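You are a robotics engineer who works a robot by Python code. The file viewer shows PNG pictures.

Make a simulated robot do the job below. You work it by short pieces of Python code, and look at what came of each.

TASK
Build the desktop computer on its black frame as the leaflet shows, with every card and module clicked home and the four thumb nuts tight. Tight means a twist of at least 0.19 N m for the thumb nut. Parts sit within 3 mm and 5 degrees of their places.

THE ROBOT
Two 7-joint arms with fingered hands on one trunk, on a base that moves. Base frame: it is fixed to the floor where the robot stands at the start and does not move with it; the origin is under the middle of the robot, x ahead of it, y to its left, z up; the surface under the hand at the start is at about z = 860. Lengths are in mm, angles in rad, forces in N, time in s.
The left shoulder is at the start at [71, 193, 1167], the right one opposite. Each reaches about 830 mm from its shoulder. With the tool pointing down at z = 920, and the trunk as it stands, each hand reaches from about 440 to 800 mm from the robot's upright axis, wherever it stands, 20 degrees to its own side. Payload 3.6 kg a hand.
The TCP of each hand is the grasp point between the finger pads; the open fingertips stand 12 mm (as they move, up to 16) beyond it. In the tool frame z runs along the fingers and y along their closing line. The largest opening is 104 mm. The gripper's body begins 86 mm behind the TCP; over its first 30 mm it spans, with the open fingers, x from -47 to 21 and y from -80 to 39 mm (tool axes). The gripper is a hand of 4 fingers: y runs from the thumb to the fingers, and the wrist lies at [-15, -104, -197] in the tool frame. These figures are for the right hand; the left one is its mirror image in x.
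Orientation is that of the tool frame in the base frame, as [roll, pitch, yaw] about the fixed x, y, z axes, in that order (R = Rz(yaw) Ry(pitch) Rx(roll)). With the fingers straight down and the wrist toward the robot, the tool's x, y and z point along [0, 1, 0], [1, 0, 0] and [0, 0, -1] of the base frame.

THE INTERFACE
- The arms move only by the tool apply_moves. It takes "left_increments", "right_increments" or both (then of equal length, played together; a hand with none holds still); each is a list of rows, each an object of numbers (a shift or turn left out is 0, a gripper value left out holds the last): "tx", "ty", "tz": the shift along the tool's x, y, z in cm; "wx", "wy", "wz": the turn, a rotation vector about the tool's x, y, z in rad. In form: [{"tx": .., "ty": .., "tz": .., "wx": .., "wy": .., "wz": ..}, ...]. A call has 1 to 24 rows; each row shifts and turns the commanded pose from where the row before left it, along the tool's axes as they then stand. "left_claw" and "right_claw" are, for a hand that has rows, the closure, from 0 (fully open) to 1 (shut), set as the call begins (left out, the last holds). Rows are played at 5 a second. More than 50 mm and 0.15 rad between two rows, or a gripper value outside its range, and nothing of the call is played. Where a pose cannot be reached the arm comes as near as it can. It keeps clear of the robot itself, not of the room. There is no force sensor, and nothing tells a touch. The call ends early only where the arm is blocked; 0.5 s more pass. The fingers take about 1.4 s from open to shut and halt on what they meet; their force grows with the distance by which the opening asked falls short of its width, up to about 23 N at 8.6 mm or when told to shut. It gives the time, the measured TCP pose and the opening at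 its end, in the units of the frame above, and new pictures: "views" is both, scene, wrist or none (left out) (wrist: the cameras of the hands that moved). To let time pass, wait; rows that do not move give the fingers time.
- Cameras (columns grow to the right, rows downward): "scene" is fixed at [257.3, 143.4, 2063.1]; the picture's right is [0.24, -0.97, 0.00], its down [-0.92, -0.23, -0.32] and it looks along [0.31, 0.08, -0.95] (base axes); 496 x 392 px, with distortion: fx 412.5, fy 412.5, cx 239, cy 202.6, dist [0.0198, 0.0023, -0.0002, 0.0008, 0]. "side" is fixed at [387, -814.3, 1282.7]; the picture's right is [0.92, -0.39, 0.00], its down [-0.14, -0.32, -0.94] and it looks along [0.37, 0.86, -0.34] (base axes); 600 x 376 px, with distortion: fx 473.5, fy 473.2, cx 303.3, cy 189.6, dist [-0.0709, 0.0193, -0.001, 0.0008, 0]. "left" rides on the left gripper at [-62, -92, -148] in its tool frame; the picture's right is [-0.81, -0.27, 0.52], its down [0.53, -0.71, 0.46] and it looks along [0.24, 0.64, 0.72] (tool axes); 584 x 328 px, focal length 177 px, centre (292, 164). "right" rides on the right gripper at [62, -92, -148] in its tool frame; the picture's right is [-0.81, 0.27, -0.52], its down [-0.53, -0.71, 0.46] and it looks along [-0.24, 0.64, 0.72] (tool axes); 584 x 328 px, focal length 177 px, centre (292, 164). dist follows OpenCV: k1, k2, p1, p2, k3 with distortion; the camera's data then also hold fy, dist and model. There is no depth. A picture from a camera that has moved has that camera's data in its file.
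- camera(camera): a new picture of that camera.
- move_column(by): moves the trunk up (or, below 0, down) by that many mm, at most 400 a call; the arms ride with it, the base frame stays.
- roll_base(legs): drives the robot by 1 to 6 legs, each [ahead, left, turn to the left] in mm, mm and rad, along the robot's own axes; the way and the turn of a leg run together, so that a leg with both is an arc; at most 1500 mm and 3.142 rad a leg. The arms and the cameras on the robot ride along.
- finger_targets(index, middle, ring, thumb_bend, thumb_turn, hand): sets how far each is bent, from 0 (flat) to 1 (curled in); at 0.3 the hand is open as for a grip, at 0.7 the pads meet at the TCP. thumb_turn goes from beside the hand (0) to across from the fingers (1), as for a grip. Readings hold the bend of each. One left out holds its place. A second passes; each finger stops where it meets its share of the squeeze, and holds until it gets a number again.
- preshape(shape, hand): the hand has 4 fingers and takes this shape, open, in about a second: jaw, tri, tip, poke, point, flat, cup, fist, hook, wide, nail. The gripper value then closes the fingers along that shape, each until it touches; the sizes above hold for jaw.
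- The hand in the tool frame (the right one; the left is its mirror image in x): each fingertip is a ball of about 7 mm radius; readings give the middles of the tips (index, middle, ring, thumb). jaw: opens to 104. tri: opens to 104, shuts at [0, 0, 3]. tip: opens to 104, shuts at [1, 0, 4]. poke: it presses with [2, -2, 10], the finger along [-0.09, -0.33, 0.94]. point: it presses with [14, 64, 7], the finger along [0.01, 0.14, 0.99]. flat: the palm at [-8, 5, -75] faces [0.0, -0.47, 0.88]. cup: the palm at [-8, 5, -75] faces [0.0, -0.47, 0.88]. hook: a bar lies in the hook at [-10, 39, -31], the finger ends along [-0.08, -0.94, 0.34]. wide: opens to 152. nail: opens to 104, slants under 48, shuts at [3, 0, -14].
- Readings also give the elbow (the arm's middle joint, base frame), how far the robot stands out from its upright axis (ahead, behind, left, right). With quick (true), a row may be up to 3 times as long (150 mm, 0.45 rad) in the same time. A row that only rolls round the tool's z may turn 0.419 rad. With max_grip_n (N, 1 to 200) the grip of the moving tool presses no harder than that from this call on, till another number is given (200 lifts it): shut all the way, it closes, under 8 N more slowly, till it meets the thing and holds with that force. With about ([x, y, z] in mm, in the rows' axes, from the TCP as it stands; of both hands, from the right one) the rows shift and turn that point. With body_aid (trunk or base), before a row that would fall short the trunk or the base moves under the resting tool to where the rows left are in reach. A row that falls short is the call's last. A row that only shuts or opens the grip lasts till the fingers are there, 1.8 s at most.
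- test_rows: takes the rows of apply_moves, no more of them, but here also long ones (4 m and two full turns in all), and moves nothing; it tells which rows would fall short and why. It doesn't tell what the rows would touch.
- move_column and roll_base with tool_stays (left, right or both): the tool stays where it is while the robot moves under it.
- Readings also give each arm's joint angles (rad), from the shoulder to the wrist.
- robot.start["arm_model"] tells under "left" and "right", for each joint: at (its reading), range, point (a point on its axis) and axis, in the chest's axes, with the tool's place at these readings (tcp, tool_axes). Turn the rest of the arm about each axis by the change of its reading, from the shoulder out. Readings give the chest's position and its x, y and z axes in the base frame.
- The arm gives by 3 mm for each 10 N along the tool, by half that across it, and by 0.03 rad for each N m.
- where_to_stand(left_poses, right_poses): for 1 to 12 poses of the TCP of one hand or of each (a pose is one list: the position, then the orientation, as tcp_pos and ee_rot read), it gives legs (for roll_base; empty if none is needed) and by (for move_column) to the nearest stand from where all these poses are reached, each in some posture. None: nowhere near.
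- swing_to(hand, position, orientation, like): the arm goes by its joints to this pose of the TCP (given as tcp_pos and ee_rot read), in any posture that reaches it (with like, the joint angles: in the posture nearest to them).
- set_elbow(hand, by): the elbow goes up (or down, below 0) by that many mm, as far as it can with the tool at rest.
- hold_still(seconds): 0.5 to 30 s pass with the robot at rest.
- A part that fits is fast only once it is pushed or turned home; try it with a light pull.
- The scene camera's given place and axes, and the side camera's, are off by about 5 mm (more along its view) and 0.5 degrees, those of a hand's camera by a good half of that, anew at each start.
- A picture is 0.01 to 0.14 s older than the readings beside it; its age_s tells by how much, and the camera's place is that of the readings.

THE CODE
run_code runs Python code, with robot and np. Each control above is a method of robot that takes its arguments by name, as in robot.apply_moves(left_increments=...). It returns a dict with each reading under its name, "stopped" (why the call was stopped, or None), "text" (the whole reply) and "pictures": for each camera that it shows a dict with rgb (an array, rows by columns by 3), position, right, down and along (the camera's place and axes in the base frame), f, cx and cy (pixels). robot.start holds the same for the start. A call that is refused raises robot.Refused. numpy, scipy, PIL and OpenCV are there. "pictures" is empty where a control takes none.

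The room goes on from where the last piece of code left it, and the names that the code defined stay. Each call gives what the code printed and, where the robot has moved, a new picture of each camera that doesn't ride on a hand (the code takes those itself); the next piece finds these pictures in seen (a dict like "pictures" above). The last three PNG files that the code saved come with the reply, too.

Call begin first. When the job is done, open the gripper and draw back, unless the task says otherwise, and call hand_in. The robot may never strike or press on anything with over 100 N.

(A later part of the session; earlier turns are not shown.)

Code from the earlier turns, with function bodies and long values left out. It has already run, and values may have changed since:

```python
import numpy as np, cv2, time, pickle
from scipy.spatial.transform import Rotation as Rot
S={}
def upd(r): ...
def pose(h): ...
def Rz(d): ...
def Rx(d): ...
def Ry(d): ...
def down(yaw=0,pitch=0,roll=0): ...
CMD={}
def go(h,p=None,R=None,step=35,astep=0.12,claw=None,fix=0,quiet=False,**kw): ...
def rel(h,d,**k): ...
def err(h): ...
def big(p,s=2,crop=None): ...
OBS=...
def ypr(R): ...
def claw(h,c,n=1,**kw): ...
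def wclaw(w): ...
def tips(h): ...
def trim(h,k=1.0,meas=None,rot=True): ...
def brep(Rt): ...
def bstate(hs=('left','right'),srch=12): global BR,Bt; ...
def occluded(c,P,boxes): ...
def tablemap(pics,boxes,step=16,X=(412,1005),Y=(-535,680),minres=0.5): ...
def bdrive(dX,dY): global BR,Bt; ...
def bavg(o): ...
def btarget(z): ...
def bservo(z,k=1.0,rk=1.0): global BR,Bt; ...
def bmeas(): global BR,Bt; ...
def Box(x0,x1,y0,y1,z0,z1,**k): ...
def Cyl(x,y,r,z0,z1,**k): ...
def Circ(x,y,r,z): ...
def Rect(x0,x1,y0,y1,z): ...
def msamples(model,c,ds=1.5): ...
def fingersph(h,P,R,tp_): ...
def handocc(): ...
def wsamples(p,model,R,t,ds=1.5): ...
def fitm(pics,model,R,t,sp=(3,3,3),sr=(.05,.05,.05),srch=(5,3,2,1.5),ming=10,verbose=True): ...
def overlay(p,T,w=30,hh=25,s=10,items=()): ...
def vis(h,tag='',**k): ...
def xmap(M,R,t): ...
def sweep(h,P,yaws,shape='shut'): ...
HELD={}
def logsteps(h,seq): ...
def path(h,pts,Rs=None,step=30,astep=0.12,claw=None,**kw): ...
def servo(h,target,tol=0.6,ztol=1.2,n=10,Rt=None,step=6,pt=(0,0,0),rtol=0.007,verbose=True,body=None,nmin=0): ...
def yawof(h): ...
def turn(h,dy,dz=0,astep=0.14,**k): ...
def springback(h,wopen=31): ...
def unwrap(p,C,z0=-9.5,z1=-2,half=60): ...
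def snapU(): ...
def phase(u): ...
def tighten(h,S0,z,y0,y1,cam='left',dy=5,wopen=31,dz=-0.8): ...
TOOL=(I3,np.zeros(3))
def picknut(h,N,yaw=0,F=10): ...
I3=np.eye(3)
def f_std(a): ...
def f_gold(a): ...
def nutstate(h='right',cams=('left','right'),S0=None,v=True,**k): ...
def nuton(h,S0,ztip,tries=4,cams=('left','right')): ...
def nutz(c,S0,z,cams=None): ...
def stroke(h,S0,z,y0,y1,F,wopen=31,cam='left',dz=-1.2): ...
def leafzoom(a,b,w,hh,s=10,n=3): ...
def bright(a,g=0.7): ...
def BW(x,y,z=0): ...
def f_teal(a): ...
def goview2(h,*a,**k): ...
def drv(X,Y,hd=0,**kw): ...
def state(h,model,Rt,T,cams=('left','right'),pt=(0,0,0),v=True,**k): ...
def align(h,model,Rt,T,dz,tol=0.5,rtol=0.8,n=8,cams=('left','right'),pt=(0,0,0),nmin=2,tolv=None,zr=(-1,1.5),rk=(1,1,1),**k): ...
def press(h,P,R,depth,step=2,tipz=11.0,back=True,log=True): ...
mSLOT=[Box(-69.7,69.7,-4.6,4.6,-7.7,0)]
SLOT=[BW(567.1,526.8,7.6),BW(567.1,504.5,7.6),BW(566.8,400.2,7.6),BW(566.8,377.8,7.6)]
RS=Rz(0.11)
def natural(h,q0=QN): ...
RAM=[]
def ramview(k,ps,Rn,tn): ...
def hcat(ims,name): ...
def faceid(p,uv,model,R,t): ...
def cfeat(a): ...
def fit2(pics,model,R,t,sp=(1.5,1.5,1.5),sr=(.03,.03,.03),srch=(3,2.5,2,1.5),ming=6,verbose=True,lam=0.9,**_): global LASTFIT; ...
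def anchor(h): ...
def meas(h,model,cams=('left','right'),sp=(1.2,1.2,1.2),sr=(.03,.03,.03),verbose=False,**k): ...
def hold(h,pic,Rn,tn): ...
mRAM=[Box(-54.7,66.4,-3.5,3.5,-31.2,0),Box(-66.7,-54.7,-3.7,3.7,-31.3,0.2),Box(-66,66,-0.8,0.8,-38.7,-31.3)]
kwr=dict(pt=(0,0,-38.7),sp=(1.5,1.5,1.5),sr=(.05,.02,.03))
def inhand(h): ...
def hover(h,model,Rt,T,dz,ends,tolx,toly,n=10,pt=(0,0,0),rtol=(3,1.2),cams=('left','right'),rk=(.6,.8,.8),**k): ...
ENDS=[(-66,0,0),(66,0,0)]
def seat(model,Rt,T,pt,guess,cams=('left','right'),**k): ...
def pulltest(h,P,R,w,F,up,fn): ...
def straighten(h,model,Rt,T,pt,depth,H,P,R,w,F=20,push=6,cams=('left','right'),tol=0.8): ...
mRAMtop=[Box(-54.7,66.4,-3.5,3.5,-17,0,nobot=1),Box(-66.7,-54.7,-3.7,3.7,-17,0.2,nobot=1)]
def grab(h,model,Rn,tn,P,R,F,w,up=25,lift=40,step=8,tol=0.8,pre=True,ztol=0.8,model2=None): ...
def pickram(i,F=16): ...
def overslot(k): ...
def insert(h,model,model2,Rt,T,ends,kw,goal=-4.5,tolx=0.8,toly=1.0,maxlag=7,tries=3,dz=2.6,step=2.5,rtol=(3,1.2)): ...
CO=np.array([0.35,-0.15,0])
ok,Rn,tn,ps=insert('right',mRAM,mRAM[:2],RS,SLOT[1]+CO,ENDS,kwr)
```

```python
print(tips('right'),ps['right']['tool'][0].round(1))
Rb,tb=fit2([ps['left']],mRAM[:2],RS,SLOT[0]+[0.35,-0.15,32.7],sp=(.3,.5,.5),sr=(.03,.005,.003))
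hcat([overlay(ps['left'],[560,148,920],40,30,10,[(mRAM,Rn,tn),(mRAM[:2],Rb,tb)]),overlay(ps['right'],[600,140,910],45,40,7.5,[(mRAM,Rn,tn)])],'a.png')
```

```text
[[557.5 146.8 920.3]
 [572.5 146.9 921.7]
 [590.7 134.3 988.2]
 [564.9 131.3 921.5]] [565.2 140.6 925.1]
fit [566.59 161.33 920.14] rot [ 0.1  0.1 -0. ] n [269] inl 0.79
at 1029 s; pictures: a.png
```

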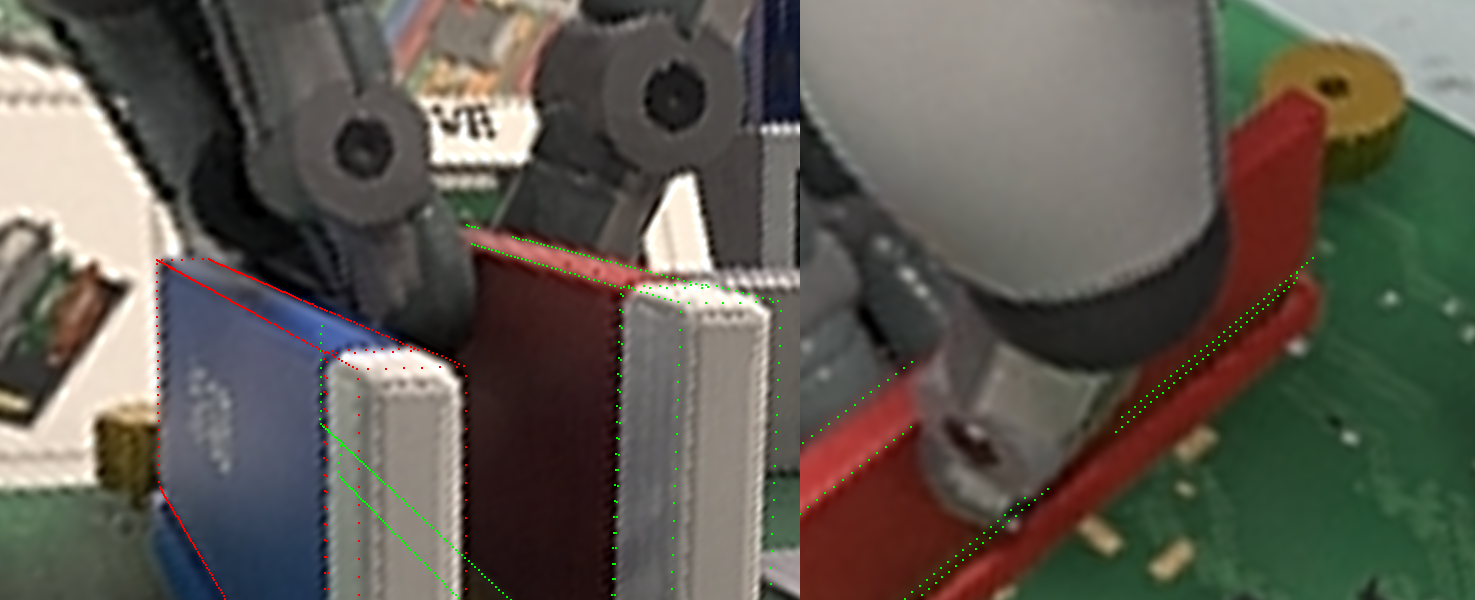

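```python
T=SLOT[1]+CO
for d in([0,0,3.5],[-2,0,0],[-2,0,0],[0,0,-2]):
    rel('right',d,step=3,quiet=True); Rn,tn,ps,b,rv=state('right',mRAM[:2],RS,T,**kwr)
hcat([overlay(ps['left'],[510,140,893],20,15,14,[(mRAM,Rn,tn)]),overlay(ps['right'],[600,140,905],45,35,6,[(mRAM,Rn,tn)])],'a.png')
```

```text
d [-0.1 -0.9 -0.2] rot [ 0.4 -1.4 -0.9] in tool [-0.6 -1.8 -1.8] err [ 0.9 -1.7  1.3] w 2.2
d [-0.  -0.6 -0.1] rot [ 0.9 -1.6 -0.7] in tool [-0.6 -2.8 -0.3] err [ 2.9 -0.8  2.9] w 1.8
d [-0.1 -0.7 -0.2] rot [ 0.9 -1.6 -0.7] in tool [-1.1 -1.6 -1.5] err [ 4.2 -2.1  1.6] w 1.8
d [-0.  -0.8 -0.1] rot [ 1.6 -1.7 -0.8] in tool [-0.8 -2.6 -0.7] err [ 4.5 -1.6  4.4] w 2.2
at 1031 s; pictures: scene, side, a.png
```

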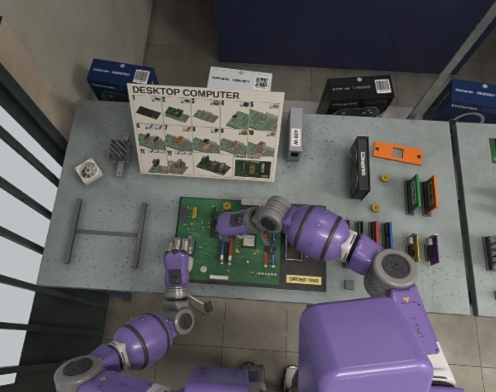

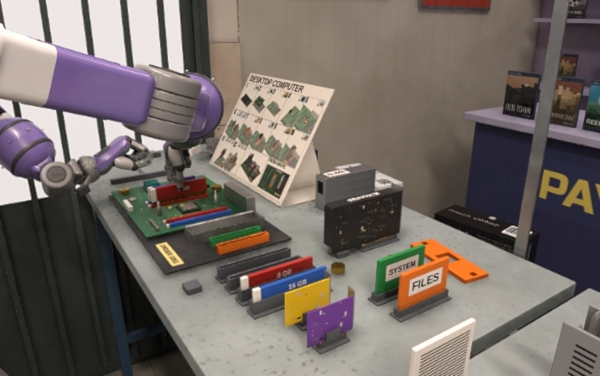

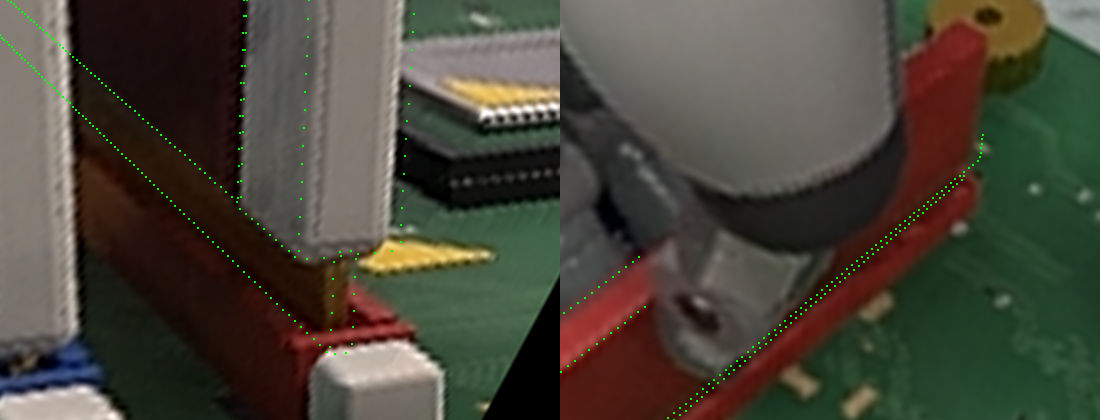

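```python
rel('right',[3.5,0,2],step=3,quiet=True)
def swing(h,C,dyaw=0,dpitch=0,droll=0,d=(0,0,0)):
    D=Rz(dyaw)@Ry(dpitch)@Rx(droll); P,R=CMD[h]; C=np.array(C,float); go(h,C+D@(P-C)+d,D@R,step=3,quiet=True)
for i in range(3):
    swing('right',T+[-66,0,0],dyaw=0.8,dpitch=0.4); Rn,tn,ps,b,rv=state('right',mRAM[:2],RS,T,**kwr)
    if b[2]<-1: break
hcat([overlay(ps['left'],[510,140,893],20,15,14,[(mRAM,Rn,tn)]),overlay(ps['right'],[600,140,905],45,35,6,[(mRAM,Rn,tn)])],'a.png')
```

```text
d [ 0.2 -0.1 -0.1] rot [ 0.2 -1.8 -0.2] in tool [-0.5 -2.2 -0.4] err [ 1.3 -1.3  3.2] w 1.7
d [ 0.  -0.2 -0.4] rot [ 0.6 -1.5 -0.4] in tool [-0.3 -0.3 -1.1] err [ 1.2 -4.5  2.6] w 1.6
d [-0.4  1.5 -1. ] rot [-0.7 -0.8  1. ] in tool [ 0.7 -1.1 -0.7] err [ 2.1 -1.9  2.8] w 1.6
at 1033 s; pictures: scene, side, a.png
```

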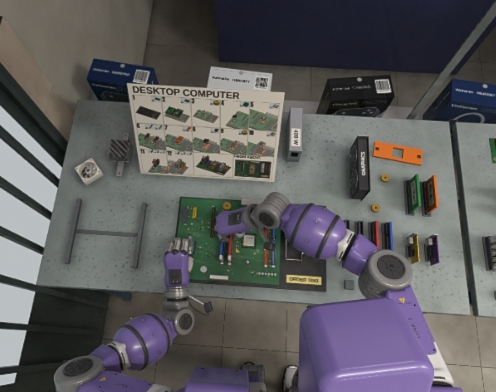

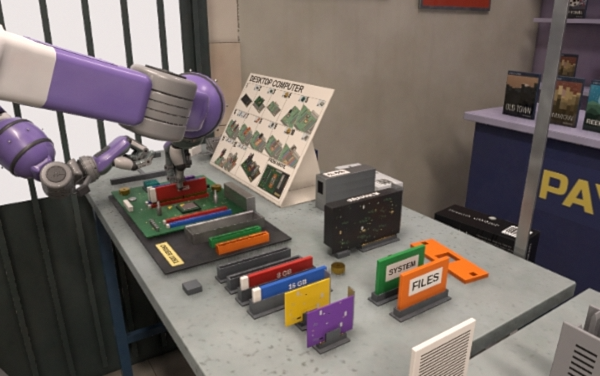

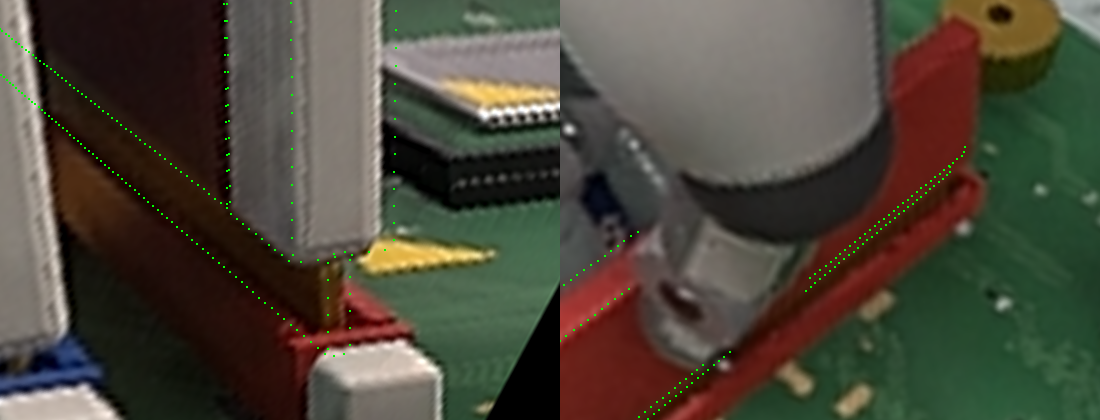

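```python
rel('right',[0,-2,9],step=3,quiet=True)
Rn,tn,ps=meas('right',mRAM,sp=(1.5,1.5,1.5),sr=(.04,.02,.04),verbose=True); anchor('right'); print(inhand('right'))
Rb,tb=fit2([ps['left']],mRAM[:2],RS@Rx(-2),SLOT[0]+[0.35,1,32.7],sp=(.3,1,.5),sr=(.04,.005,.003))
ok,Rn,tn,ps=insert('right',mRAM,mRAM[:2],RS@Rx(3.2),T,ENDS,kwr,rtol=(1.3,0.6),goal=-3.5,tries=2); print(ok)
hcat(ramview(1,ps,Rn,tn),'a.png')
```

```text
fit [566.02 136.98 929.44] rot [1.5 0.1 0.1] n [168, 232] inl 0.61
[ 0.1 -1.4 -0.4 -0.5 -1.8  1.4]
fit [566.6  164.66 919.78] rot [ 0.1  0.  -5. ] n [308] inl 0.76
hover False 11 [-0.2 -1.1  1.4 -0.8 -0.1 -0.3] [ 0.7  2.4 -3.   0.4 -0.5 -1.5] 0.49
False
at 1042 s; pictures: scene, side, a.png
```

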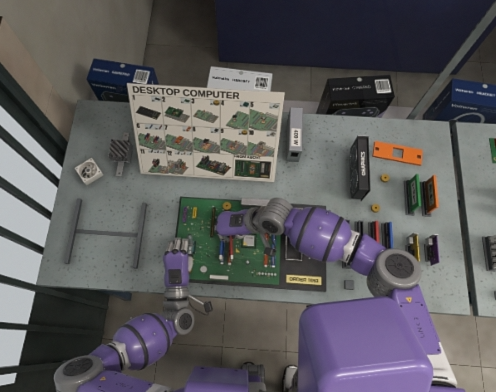

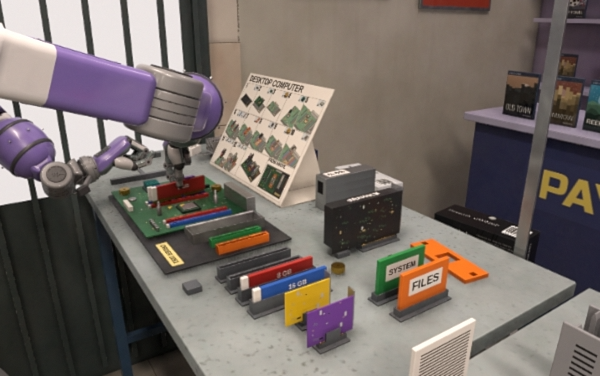

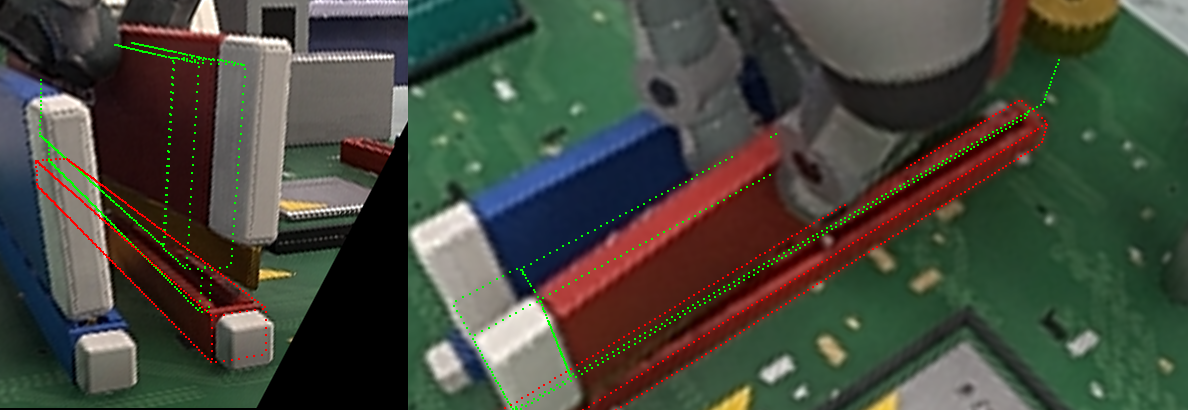

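```python
rel('right',[0,-3,12],step=4,quiet=True)
lib17 = r'''
OCCB={}
_ws=wsamples if 'OCCFLAG' not in globals() else _ws
OCCFLAG=1
def wsamples(p,model,R,t,ds=1.5):
    P,T=_ws(p,model,R,t,ds)
    if len(P)==0: return P,T
    W=P@R.T+t; ok=np.ones(len(P),bool); D=p['position']-W; D=np.where(np.abs(D)<1e-9,1e-9,D)
    for k,b in OCCB.items():
        lo=np.array(b[::2],float);hi=np.array(b[1::2],float)
        if ((t>lo-1)&(t<hi+3)).all(): continue
        t1=(lo-W)/D;t2=(hi-W)/D;tn=np.minimum(t1,t2).max(1);tf=np.maximum(t1,t2).min(1); ok&=~((tn<tf)&(tf>0)&(tn<1))
    return P[ok],T[ok]
def fitg(pics,model,R,t,yaws=(0,-2.5,2.5,-5,5,-8,8),rolls=(0,),good=0.9,verbose=True,**k):
    bestf=None
    for ro in rolls:
        for y in yaws:
            R2,t2=fit2(pics,model,Rz(y)@Rx(ro)@R,t,verbose=False,**k); sc=LASTSC
            if bestf is None or sc>bestf[0]: bestf=(sc,R2,t2,LASTFIT,y)
            if sc>good: break
        if bestf[0]>good: break
    globals()['LASTSC'],R2,t2,globals()['LASTFIT'],y=bestf
    if verbose: print('fit',t2.round(2),'rot',Rot.from_matrix(R2).as_euler('ZYX',degrees=True).round(1),'score',round(LASTSC,2),'inl',round(LASTFIT,2),'start',y)
    return R2,t2
'''
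src=open('lib16.py').read()
src=src.replace("R,t=pz(x); obs=[]\n        for p,Fi","R,t=pz(x); obs=[]; ntot=0\n        for p,Fi").replace("obs.append((p,P[ok],(uv+a[jj]","ntot+=(known&(fa!=fb)&(fa!=-2)&(fb!=-2)).sum()\n            obs.append((p,P[ok],(uv+a[jj]").replace("global LASTFIT; LASTFIT=","global LASTFIT,LASTSC; LASTSC=(np.abs(e)<.7).sum()/max(ntot,1); LASTFIT=")
src=src.replace("ANCH={}","ANCH=globals().get('ANCH',{})").replace("Rn,tn=fit2([ps[c] for c in cams],model,R@Ri,P+R@ti,sp=sp,sr=sr,verbose=verbose,**k)","k.setdefault('good',GOOD); Rn,tn=fitg([ps[c] for c in cams],model,R@Ri,P+R@ti,sp=sp,sr=sr,verbose=verbose,**k)")
src=src.replace("ti=(ti+ta)/2; Ri=Rot.from_matrix(np.array([Ri,Ra])).mean().as_matrix()","ti=(ti+ta)/2")+"\nGOOD=0.6\n"
open('lib16.py','w').write(src); exec(src); open('lib17.py','w').write(lib17); exec(lib17)
OCCB['ramA']=(499,634,157,168.5,887,921)
ps={c:vis(c) for c in('left','right')}; P,R=ps['right']['tool']; print(ypr(R),S['right_fingertips'])
for y in(-6,-3,0,3,6,9):
    R2,t2=fit2(list(ps.values()),mRAM,Rz(y)@R@down(90).T,P+R@[-0.3,-1.5,-0.5],sr=(.05,.03,.04)); print(y,round(LASTSC,2))
Rn,tn=fitg(list(ps.values()),mRAM,R@down(90).T,P+R@[-0.3,-1.5,-0.5],sr=(.05,.03,.04)); hold('right',ps['right'],Rn,tn); print(inhand('right'))
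hcat(ramview(1,ps,Rn,tn),'a.png')
```

```text
[87.2  3.  -1.1] [[12.4, 1.6, 2.8], [-8.9, 5.8, 4.2], [-24.5, -4.7, -65.5], [0.6, -12.2, 3.0]]
fit [568.86 136.99 940.07] rot [-9.3 -1.8  2.5] n [55, 140] inl 0.51
-6 0.18
fit [565.7  137.21 939.62] rot [-7.4 -1.1  1.6] n [48, 166] inl 0.57
-3 0.21
fit [565.84 137.35 940.14] rot [-5.  -0.2  1.7] n [64, 137] inl 0.49
0 0.18
fit [567.13 136.66 941.47] rot [2.  0.9 4. ] n [152, 134] inl 0.69
3 0.35
fit [567.31 136.76 941.32] rot [2.2 1.1 4.1] n [150, 146] inl 0.61
6 0.34
fit [566.31 136.58 941.29] rot [ 7.5 -0.9  5.4] n [231, 307] inl 0.67
9 0.65
fit [566.31 136.53 941.28] rot [ 7.5 -0.8  5.4] score 0.64 inl 0.68 start 8
[ 1.  -2.6 -1.9  2.5  1.  10.4]
at 1043 s; pictures: scene, side, a.png
```

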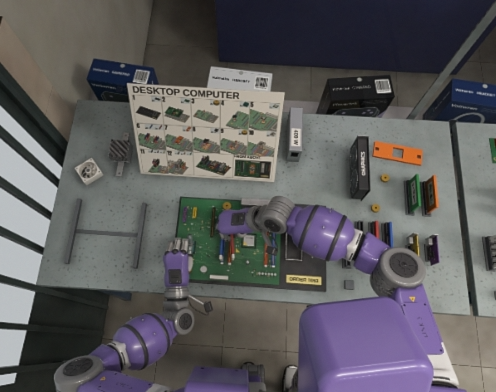

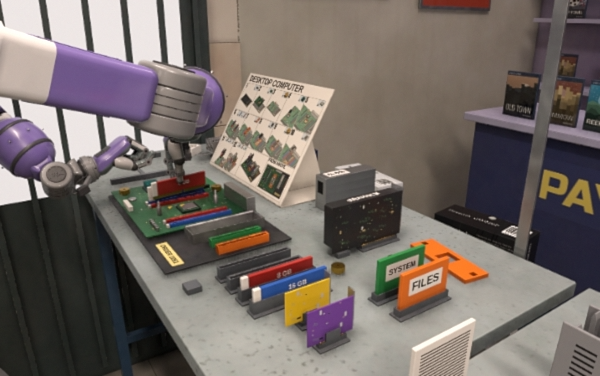

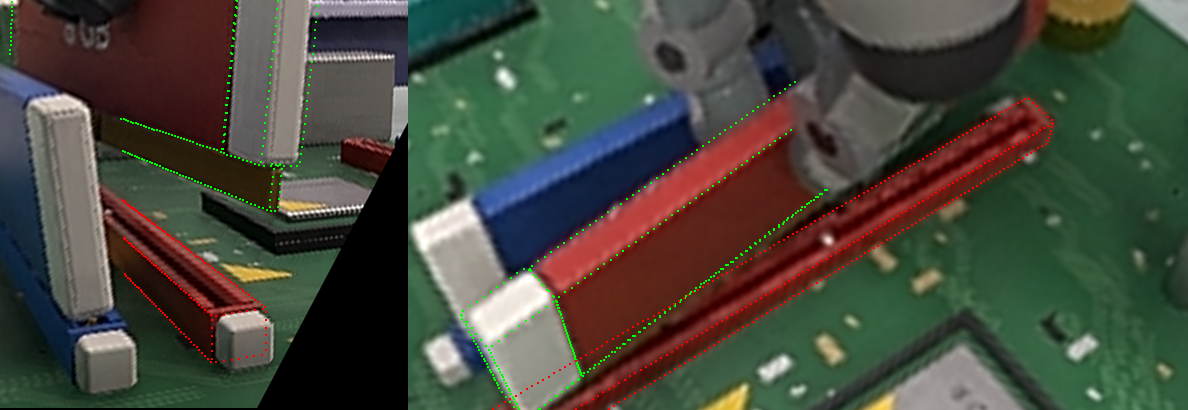

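```python
GOOD=0.55
claw('right',1,max_grip_n=12)
ok,Rn,tn,ps=insert('right',mRAM,mRAM[:2],RS@Rx(2),T,ENDS,kwr,rtol=(2,0.8),goal=-3.5,tries=2); print(ok,inhand('right'),LASTSC)
hcat(ramview(1,ps,Rn,tn),'a.png')
```

```text
hover True 10 [ 1.5 -0.6  0.4 -1.3 -0.9  0.4] [-0.4  0.4 -0.   0.2 -0.4  0.5] 0.7
d [-0.1 -0.   0.1] rot [-0.5 -0.5  0.2] in tool [ 0.2 -1.5 -1.7] err [ 1.2 -1.  -0.1] w 1.6
d [-0.1 -0.3 -0.1] rot [-0.3 -0.7  0.2] in tool [ 0.4 -2.2 -1.5] err [ 1.3 -0.7  2.5] w 1.9
d [-0.  -0.1 -0.5] rot [-1.7 -0.4  0.3] in tool [-0.9 -2.8 -1.5] err [0.3 1.4 4.6] w 2.4
d [-0.1 -0.4 -1.6] rot [-2.3 -0.9  0. ] in tool [ 0.5 -3.8 -2. ] err [1.4 2.8 5.6] w 2.5
stuck, lag 8.1
False [ 0.5 -3.8 -2.  -3.  -1.4  7.9] 0.6254612546125461
at 1053 s; pictures: scene, side, a.png
```

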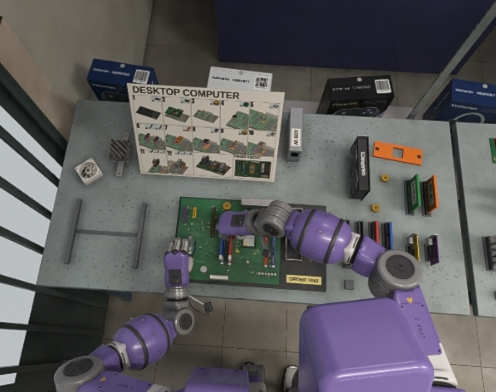

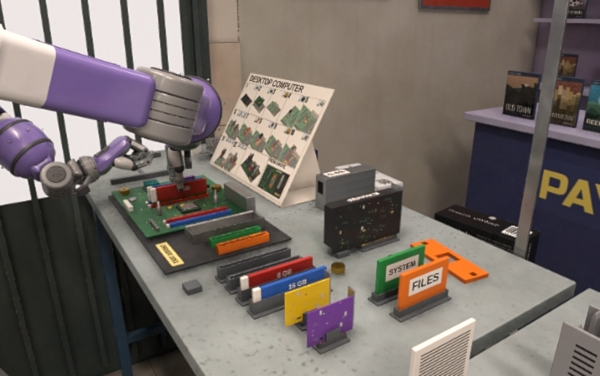

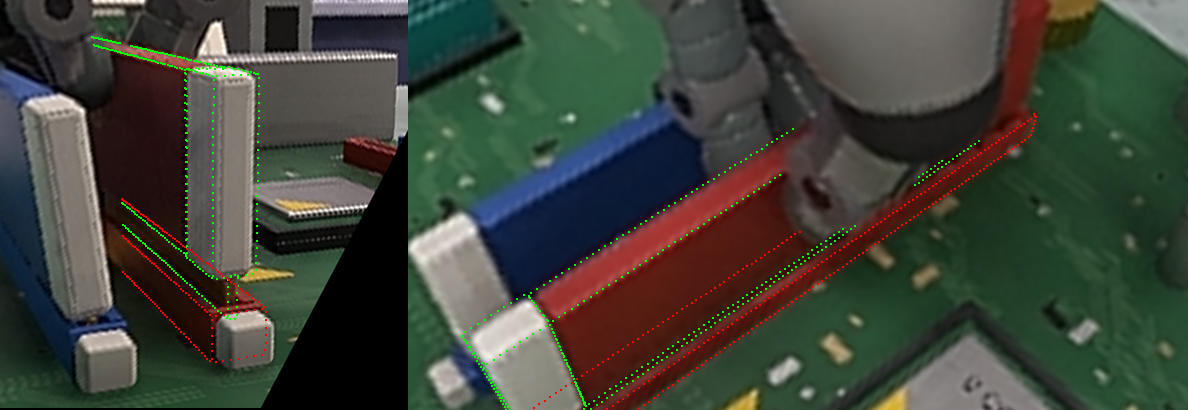

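```python
claw('right',1,max_grip_n=20)
for i in range(3):
    rel('right',[0,-0.5,-2.2],step=3,quiet=True); Rn,tn,ps,b,rv=state('right',mRAM[:2],RS,T,**kwr)
    if b[2]<-4: break
hcat(ramview(1,ps,Rn,tn),'a.png')
```

```text
d [-0.1 -0.8 -1.6] rot [-0.1 -1.  -0.4] in tool [ 1.  -2.9 -3. ] err [1.7 1.8 6.7] w 2.8
d [-0.1 -0.7 -1.7] rot [-0.5 -1.1 -0.4] in tool [ 0.6 -1.4 -2.3] err [1.1 1.2 9.4] w 2.6
d [-0.1 -0.6 -1.9] rot [-0.6 -1.  -0.4] in tool [ 0.1 -1.2 -2.6] err [ 0.6  1.8 11.2] w 2.5
at 1055 s; pictures: scene, side, a.png
```

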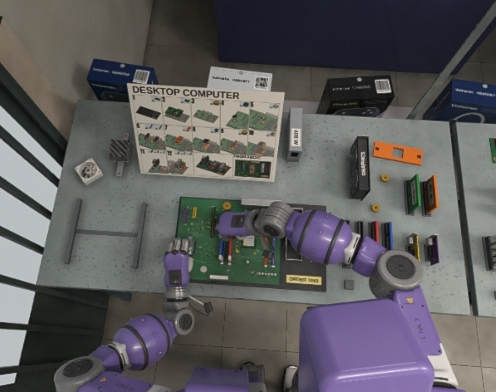

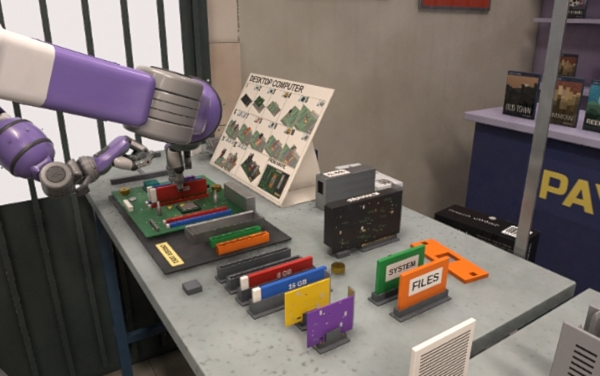

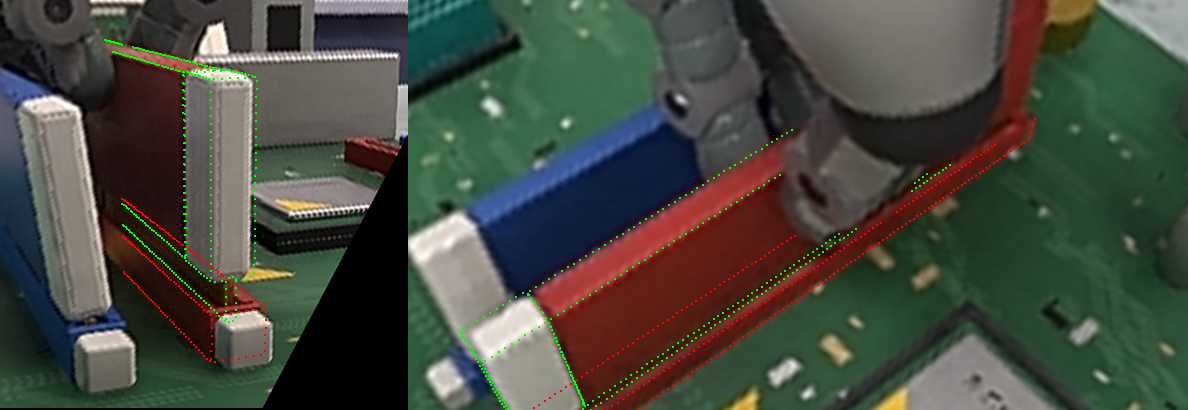

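```python
import inspect, glob
print(CMD['right'][0], pose('right')[0], err('right'))
rel('right',[0,0,8],step=4,quiet=True)
print(CMD['right'][0], pose('right')[0], err('right'), S['right_fingertips'], S['right_width'])
print(kwr, ENDS, T)
Rn,tn,ps,b,rv=state('right',mRAM,RS,T,**kwr)
ims=ramview(1,ps,Rn,tn)
print(type(ims[0]))
```

```text
[565.52824313 138.56265418 910.44972016] [565.78726524 142.56079576 921.5       ] [ 0.3  4.  11.1 16.3 -8.8 -1.8]
[565.52824313 138.56265418 918.44972016] [565.30504463 142.13953185 921.3       ] [-0.2  3.6  2.9 10.  -2.9 -1.8] [[8.6, 3.6, 3.4], [-10.1, 7.2, 2.7], [-24.5, -4.7, -65.5], [-0.7, -11.5, 2.3]] 2.5
{'pt': (0, 0, -38.7), 'sp': (1.5, 1.5, 1.5), 'sr': (0.05, 0.02, 0.03)} [(-66, 0, 0), (66, 0, 0)] [566.67152425 139.1915136  887.3       ]
d [-0.  -1.9 -1.8] rot [-0.3 -1.  -1.3] in tool [-0.9 -3.2 -2.7] err [-0.   2.4  3.3] w 2.5
<class 'PIL.Image.Image'>
at 1056 s; pictures: scene, side
```

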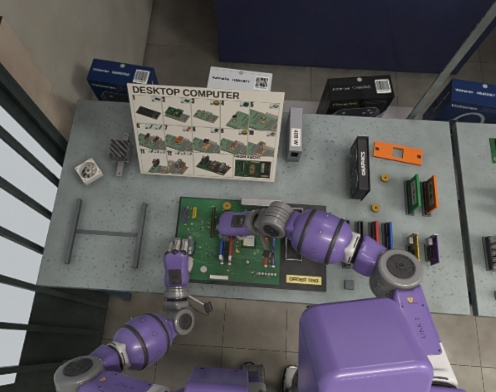

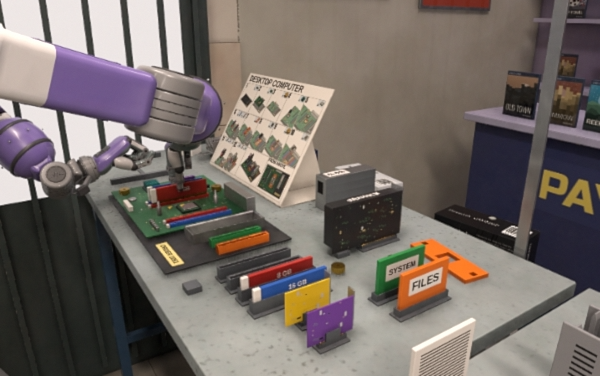

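```python
import re
src={f:open(f).read() for f in sorted(glob.glob('lib*.py'),key=lambda s:int(re.findall(r'\d+',s)[0]))}
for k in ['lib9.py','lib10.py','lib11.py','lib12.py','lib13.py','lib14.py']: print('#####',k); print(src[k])
hcat(ims,'a.png') if 'name' in inspect.signature(hcat).parameters or len(inspect.signature(hcat).parameters)>1 else hcat(ims).save('a.png')
```

```text
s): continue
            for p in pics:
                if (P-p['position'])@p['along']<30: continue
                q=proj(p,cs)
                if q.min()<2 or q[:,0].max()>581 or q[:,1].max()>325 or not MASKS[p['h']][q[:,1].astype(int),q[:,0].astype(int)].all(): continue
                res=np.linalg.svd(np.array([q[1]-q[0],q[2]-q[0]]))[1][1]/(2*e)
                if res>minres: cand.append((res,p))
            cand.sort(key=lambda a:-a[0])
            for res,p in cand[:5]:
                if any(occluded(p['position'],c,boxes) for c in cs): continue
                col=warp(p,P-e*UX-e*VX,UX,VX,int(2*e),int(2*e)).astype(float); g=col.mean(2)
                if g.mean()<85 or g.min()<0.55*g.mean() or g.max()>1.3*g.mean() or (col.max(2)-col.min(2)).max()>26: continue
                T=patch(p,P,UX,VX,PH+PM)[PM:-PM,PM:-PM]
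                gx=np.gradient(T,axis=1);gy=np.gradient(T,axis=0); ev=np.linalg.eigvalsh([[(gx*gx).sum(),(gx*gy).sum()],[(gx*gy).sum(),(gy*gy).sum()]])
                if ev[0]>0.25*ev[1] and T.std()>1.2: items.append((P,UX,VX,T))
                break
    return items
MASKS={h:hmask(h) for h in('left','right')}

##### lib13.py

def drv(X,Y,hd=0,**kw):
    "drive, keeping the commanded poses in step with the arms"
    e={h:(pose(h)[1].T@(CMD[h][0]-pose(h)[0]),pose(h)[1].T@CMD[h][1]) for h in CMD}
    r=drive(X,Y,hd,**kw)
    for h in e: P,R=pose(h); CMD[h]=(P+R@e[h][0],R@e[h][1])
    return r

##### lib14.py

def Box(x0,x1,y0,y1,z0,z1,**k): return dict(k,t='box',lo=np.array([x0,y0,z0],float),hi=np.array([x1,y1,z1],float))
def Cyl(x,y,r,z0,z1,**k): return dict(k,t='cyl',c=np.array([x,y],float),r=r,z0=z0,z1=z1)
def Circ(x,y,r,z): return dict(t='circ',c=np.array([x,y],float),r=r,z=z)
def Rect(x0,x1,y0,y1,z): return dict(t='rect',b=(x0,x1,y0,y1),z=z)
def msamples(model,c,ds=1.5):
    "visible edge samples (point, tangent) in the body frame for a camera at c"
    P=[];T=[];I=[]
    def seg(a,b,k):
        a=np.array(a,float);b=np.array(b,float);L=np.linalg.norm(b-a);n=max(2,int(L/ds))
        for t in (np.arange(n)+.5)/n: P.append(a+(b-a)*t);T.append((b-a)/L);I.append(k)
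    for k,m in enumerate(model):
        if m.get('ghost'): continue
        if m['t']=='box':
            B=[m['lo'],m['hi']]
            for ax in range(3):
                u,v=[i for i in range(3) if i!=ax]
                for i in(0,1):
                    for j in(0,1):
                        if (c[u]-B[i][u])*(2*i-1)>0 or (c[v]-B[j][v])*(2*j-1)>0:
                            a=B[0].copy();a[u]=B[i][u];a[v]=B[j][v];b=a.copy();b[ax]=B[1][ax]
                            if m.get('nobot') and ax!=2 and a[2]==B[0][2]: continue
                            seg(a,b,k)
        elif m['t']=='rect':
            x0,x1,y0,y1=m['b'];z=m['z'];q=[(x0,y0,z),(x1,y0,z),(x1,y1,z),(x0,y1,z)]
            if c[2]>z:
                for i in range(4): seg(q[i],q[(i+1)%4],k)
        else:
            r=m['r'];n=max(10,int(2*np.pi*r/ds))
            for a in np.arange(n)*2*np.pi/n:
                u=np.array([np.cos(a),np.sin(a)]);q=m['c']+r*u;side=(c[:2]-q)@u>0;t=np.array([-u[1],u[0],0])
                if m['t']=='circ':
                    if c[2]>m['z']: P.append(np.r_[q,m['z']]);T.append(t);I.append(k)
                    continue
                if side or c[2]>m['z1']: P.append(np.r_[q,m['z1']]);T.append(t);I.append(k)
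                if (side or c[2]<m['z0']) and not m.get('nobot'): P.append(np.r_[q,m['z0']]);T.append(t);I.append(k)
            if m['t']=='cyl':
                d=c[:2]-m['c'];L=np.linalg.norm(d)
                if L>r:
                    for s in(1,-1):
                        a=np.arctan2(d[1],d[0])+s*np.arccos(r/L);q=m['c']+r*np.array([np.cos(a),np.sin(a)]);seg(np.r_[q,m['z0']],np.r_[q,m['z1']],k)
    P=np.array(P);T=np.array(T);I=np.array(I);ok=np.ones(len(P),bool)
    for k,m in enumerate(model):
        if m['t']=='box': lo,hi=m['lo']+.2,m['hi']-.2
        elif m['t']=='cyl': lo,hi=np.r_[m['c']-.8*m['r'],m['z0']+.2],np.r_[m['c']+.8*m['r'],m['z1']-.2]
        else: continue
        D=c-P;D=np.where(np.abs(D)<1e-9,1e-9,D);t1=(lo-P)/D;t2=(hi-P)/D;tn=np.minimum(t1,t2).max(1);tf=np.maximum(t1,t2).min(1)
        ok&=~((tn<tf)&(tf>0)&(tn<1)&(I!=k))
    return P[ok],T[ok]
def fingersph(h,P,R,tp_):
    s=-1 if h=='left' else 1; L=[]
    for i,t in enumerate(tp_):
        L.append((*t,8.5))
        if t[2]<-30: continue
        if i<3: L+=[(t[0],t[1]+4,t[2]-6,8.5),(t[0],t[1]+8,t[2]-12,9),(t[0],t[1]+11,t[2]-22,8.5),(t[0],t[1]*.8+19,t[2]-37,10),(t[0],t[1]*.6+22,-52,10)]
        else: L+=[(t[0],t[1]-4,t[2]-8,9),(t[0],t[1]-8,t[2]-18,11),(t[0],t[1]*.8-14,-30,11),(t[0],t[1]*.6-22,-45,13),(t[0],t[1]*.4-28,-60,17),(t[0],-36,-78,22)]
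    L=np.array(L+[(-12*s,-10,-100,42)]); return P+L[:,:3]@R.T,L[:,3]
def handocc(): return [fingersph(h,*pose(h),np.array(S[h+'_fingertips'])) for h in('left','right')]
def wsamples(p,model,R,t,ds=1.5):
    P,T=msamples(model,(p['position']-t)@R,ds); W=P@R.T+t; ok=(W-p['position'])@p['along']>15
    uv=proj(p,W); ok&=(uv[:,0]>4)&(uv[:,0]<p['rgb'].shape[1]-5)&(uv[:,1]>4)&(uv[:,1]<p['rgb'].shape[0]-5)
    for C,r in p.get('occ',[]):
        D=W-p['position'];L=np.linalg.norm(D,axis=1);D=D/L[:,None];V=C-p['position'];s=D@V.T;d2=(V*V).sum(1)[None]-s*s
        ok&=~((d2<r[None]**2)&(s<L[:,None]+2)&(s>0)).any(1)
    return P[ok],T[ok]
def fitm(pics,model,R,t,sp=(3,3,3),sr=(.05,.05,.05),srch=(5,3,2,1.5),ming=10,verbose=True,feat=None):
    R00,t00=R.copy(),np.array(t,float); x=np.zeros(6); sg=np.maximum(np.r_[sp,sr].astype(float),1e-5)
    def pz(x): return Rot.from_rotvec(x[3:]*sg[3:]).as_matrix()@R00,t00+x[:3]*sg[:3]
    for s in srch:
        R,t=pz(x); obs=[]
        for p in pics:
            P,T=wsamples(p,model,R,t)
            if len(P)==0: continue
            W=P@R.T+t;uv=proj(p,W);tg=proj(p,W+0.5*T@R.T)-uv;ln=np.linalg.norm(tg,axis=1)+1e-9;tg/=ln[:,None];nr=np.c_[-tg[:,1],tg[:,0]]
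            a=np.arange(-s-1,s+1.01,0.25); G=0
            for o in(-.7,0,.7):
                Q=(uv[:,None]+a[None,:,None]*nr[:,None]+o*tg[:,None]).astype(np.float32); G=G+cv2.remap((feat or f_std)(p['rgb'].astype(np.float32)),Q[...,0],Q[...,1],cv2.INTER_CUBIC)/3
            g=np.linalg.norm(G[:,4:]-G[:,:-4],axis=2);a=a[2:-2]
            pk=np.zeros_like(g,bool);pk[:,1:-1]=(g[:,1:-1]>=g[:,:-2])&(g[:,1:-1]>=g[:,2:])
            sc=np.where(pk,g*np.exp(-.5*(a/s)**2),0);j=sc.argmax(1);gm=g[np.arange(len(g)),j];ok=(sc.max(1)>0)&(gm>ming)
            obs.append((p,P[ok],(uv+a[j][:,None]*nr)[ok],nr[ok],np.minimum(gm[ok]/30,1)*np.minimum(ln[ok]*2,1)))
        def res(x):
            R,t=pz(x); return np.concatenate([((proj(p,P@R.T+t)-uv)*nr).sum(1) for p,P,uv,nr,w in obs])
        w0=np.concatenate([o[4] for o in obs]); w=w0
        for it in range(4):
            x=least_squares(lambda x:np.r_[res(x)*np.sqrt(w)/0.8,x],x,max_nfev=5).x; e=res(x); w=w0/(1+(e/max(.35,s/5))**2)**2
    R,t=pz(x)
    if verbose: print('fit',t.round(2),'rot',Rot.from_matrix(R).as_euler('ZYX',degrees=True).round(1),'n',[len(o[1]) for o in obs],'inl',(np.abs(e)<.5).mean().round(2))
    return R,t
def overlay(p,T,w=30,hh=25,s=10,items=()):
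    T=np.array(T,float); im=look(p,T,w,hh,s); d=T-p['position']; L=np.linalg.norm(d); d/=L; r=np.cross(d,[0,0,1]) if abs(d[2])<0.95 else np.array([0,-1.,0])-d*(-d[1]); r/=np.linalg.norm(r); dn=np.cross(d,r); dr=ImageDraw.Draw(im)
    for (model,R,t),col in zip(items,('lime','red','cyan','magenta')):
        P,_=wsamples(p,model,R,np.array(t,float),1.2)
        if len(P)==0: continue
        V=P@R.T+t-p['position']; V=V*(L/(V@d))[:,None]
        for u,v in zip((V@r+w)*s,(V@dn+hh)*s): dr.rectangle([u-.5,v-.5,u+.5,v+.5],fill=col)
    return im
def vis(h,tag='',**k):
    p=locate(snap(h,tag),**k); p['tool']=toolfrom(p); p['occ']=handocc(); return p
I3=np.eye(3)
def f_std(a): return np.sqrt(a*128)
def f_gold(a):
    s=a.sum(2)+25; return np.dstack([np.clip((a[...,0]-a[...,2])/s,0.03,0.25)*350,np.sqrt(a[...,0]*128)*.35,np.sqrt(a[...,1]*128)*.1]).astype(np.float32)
at 1056 s; pictures: a.png
```

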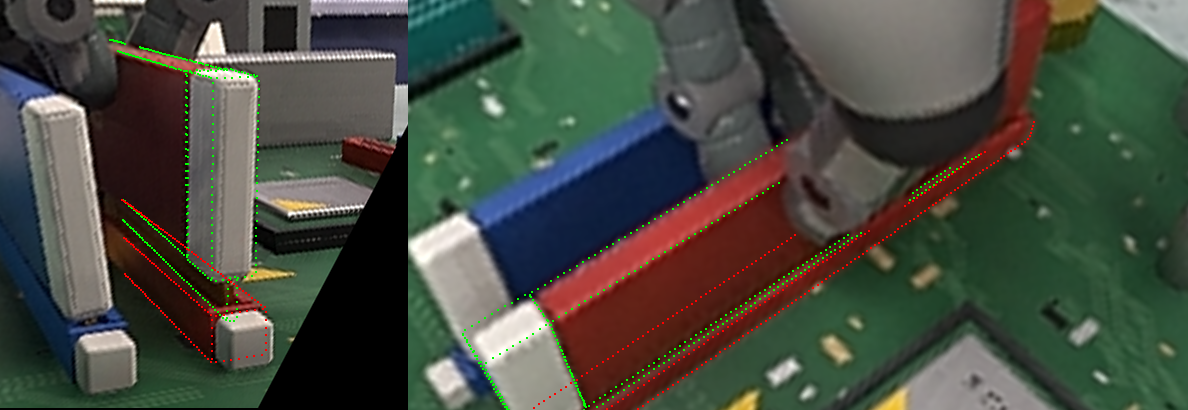

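```python
print({k:v for k,v in S.items() if k.startswith('right')})
rel('right',[0,2.5,2],step=3,quiet=True)
Rn,tn,ps,b,rv=state('right',mRAM,RS,T,**kwr)
print(err('right'))
hcat(ramview(1,ps,Rn,tn),'a.png')
big(ps['left'],2).save('b.png')
```

```text
{'right_tcp_pos': [531.2, 240.0, 921.3], 'right_ee_rot': [3.088, -0.01, -3.098], 'right_width': 2.5, 'right_shape': 'tri', 'right_bend': [0.71, 0.7, 1.0, 0.67, 1.0], 'right_fingertips': [[8.6, 3.6, 3.4], [-10.1, 7.2, 2.7], [-24.5, -4.7, -65.5], [-0.7, -11.5, 2.3]], 'right_joint angles': [1.494, 0.024, -1.611, 1.189, 1.504, -0.731, -0.358], 'right_elbow': [471.8, -142.9, 1172.8], "right joints allow a turn about the tool's z of": [1.92, -0.698]}
d [-0.2 -1.8 -1.8] rot [-0.7 -1.  -1.2] in tool [-1.4 -3.3 -3.6] err [-0.7  0.5  0.4] w 2.5
[-0.3  1.3  1.   7.9 -3.6 -2.8]
at 1056 s; pictures: scene, side, a.png, b.png
```

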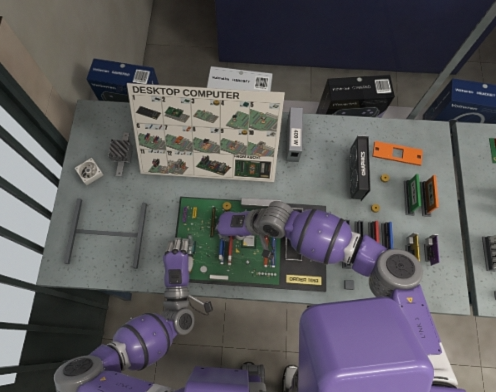

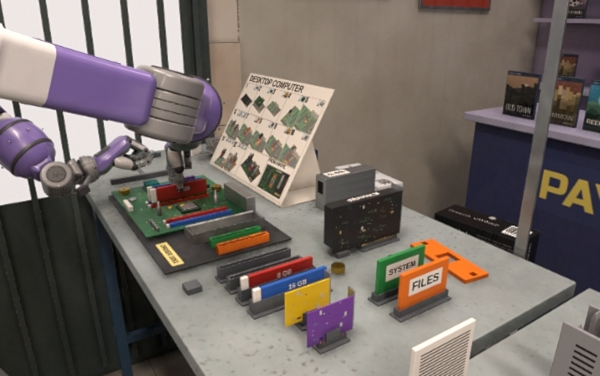

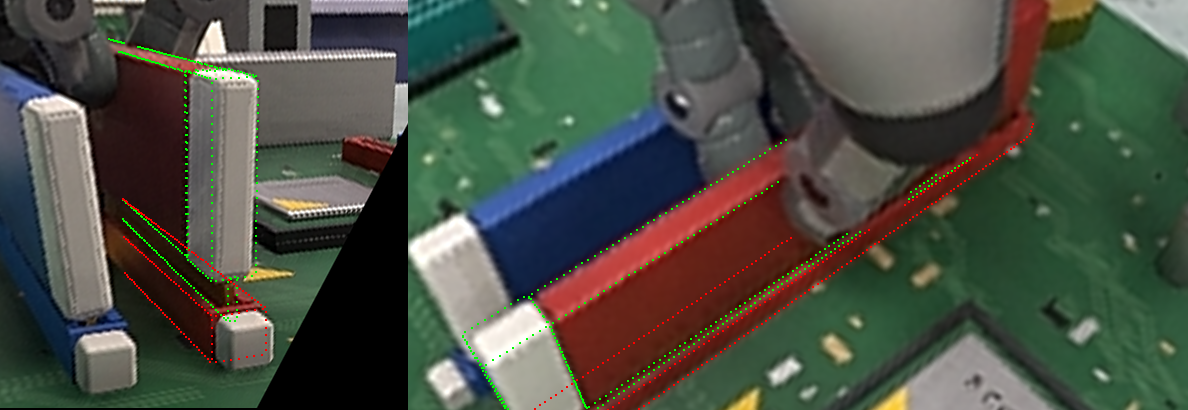

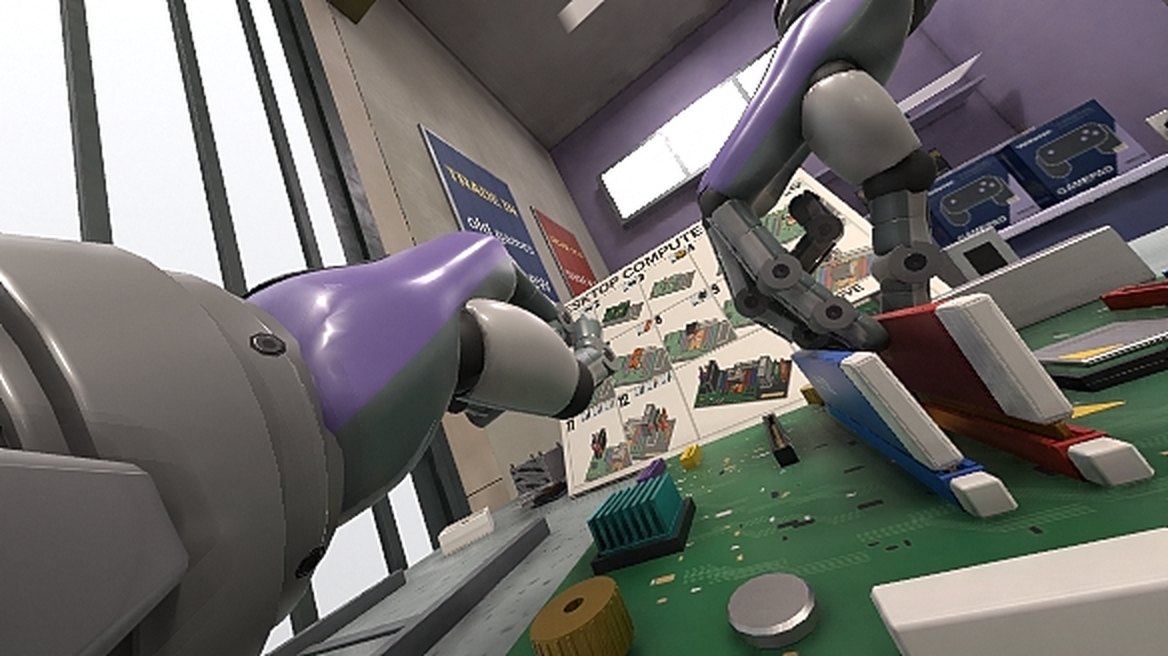

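```python
p=ps['right']; print(p['position'], ps['left']['position'])
Ti=T+[0,0,38.7-1.8]
hcat([overlay(p,SLOT[1]+[58,0,10],25,25,12,[]),overlay(p,SLOT[1]+[58,0,10],25,25,12,[(mRAM,Rn,tn),(mSLOT,RS,SLOT[1])]),overlay(p,SLOT[1]+[58,0,10],25,25,12,[(mRAM,RS@Ry(-1),Ti),(mSLOT,RS,SLOT[1])])],'a.png')
p=ps['left']
hcat([overlay(p,SLOT[1]+[-40,0,15],30,30,10,[]),overlay(p,SLOT[1]+[-40,0,15],30,30,10,[(mRAM,Rn,tn),(mSLOT,RS,SLOT[1])]),overlay(p,SLOT[1]+[-40,0,15],30,30,10,[(mRAM,RS@Ry(-1),Ti),(mSLOT,RS,SLOT[1])])],'b.png')
big(ps['right'],2).save('c.png')
```

```text
[ 491.33651703   47.54713323 1062.05114685] [381.88973583 190.22880691 935.21353395]
at 1056 s; pictures: a.png, b.png, c.png
```

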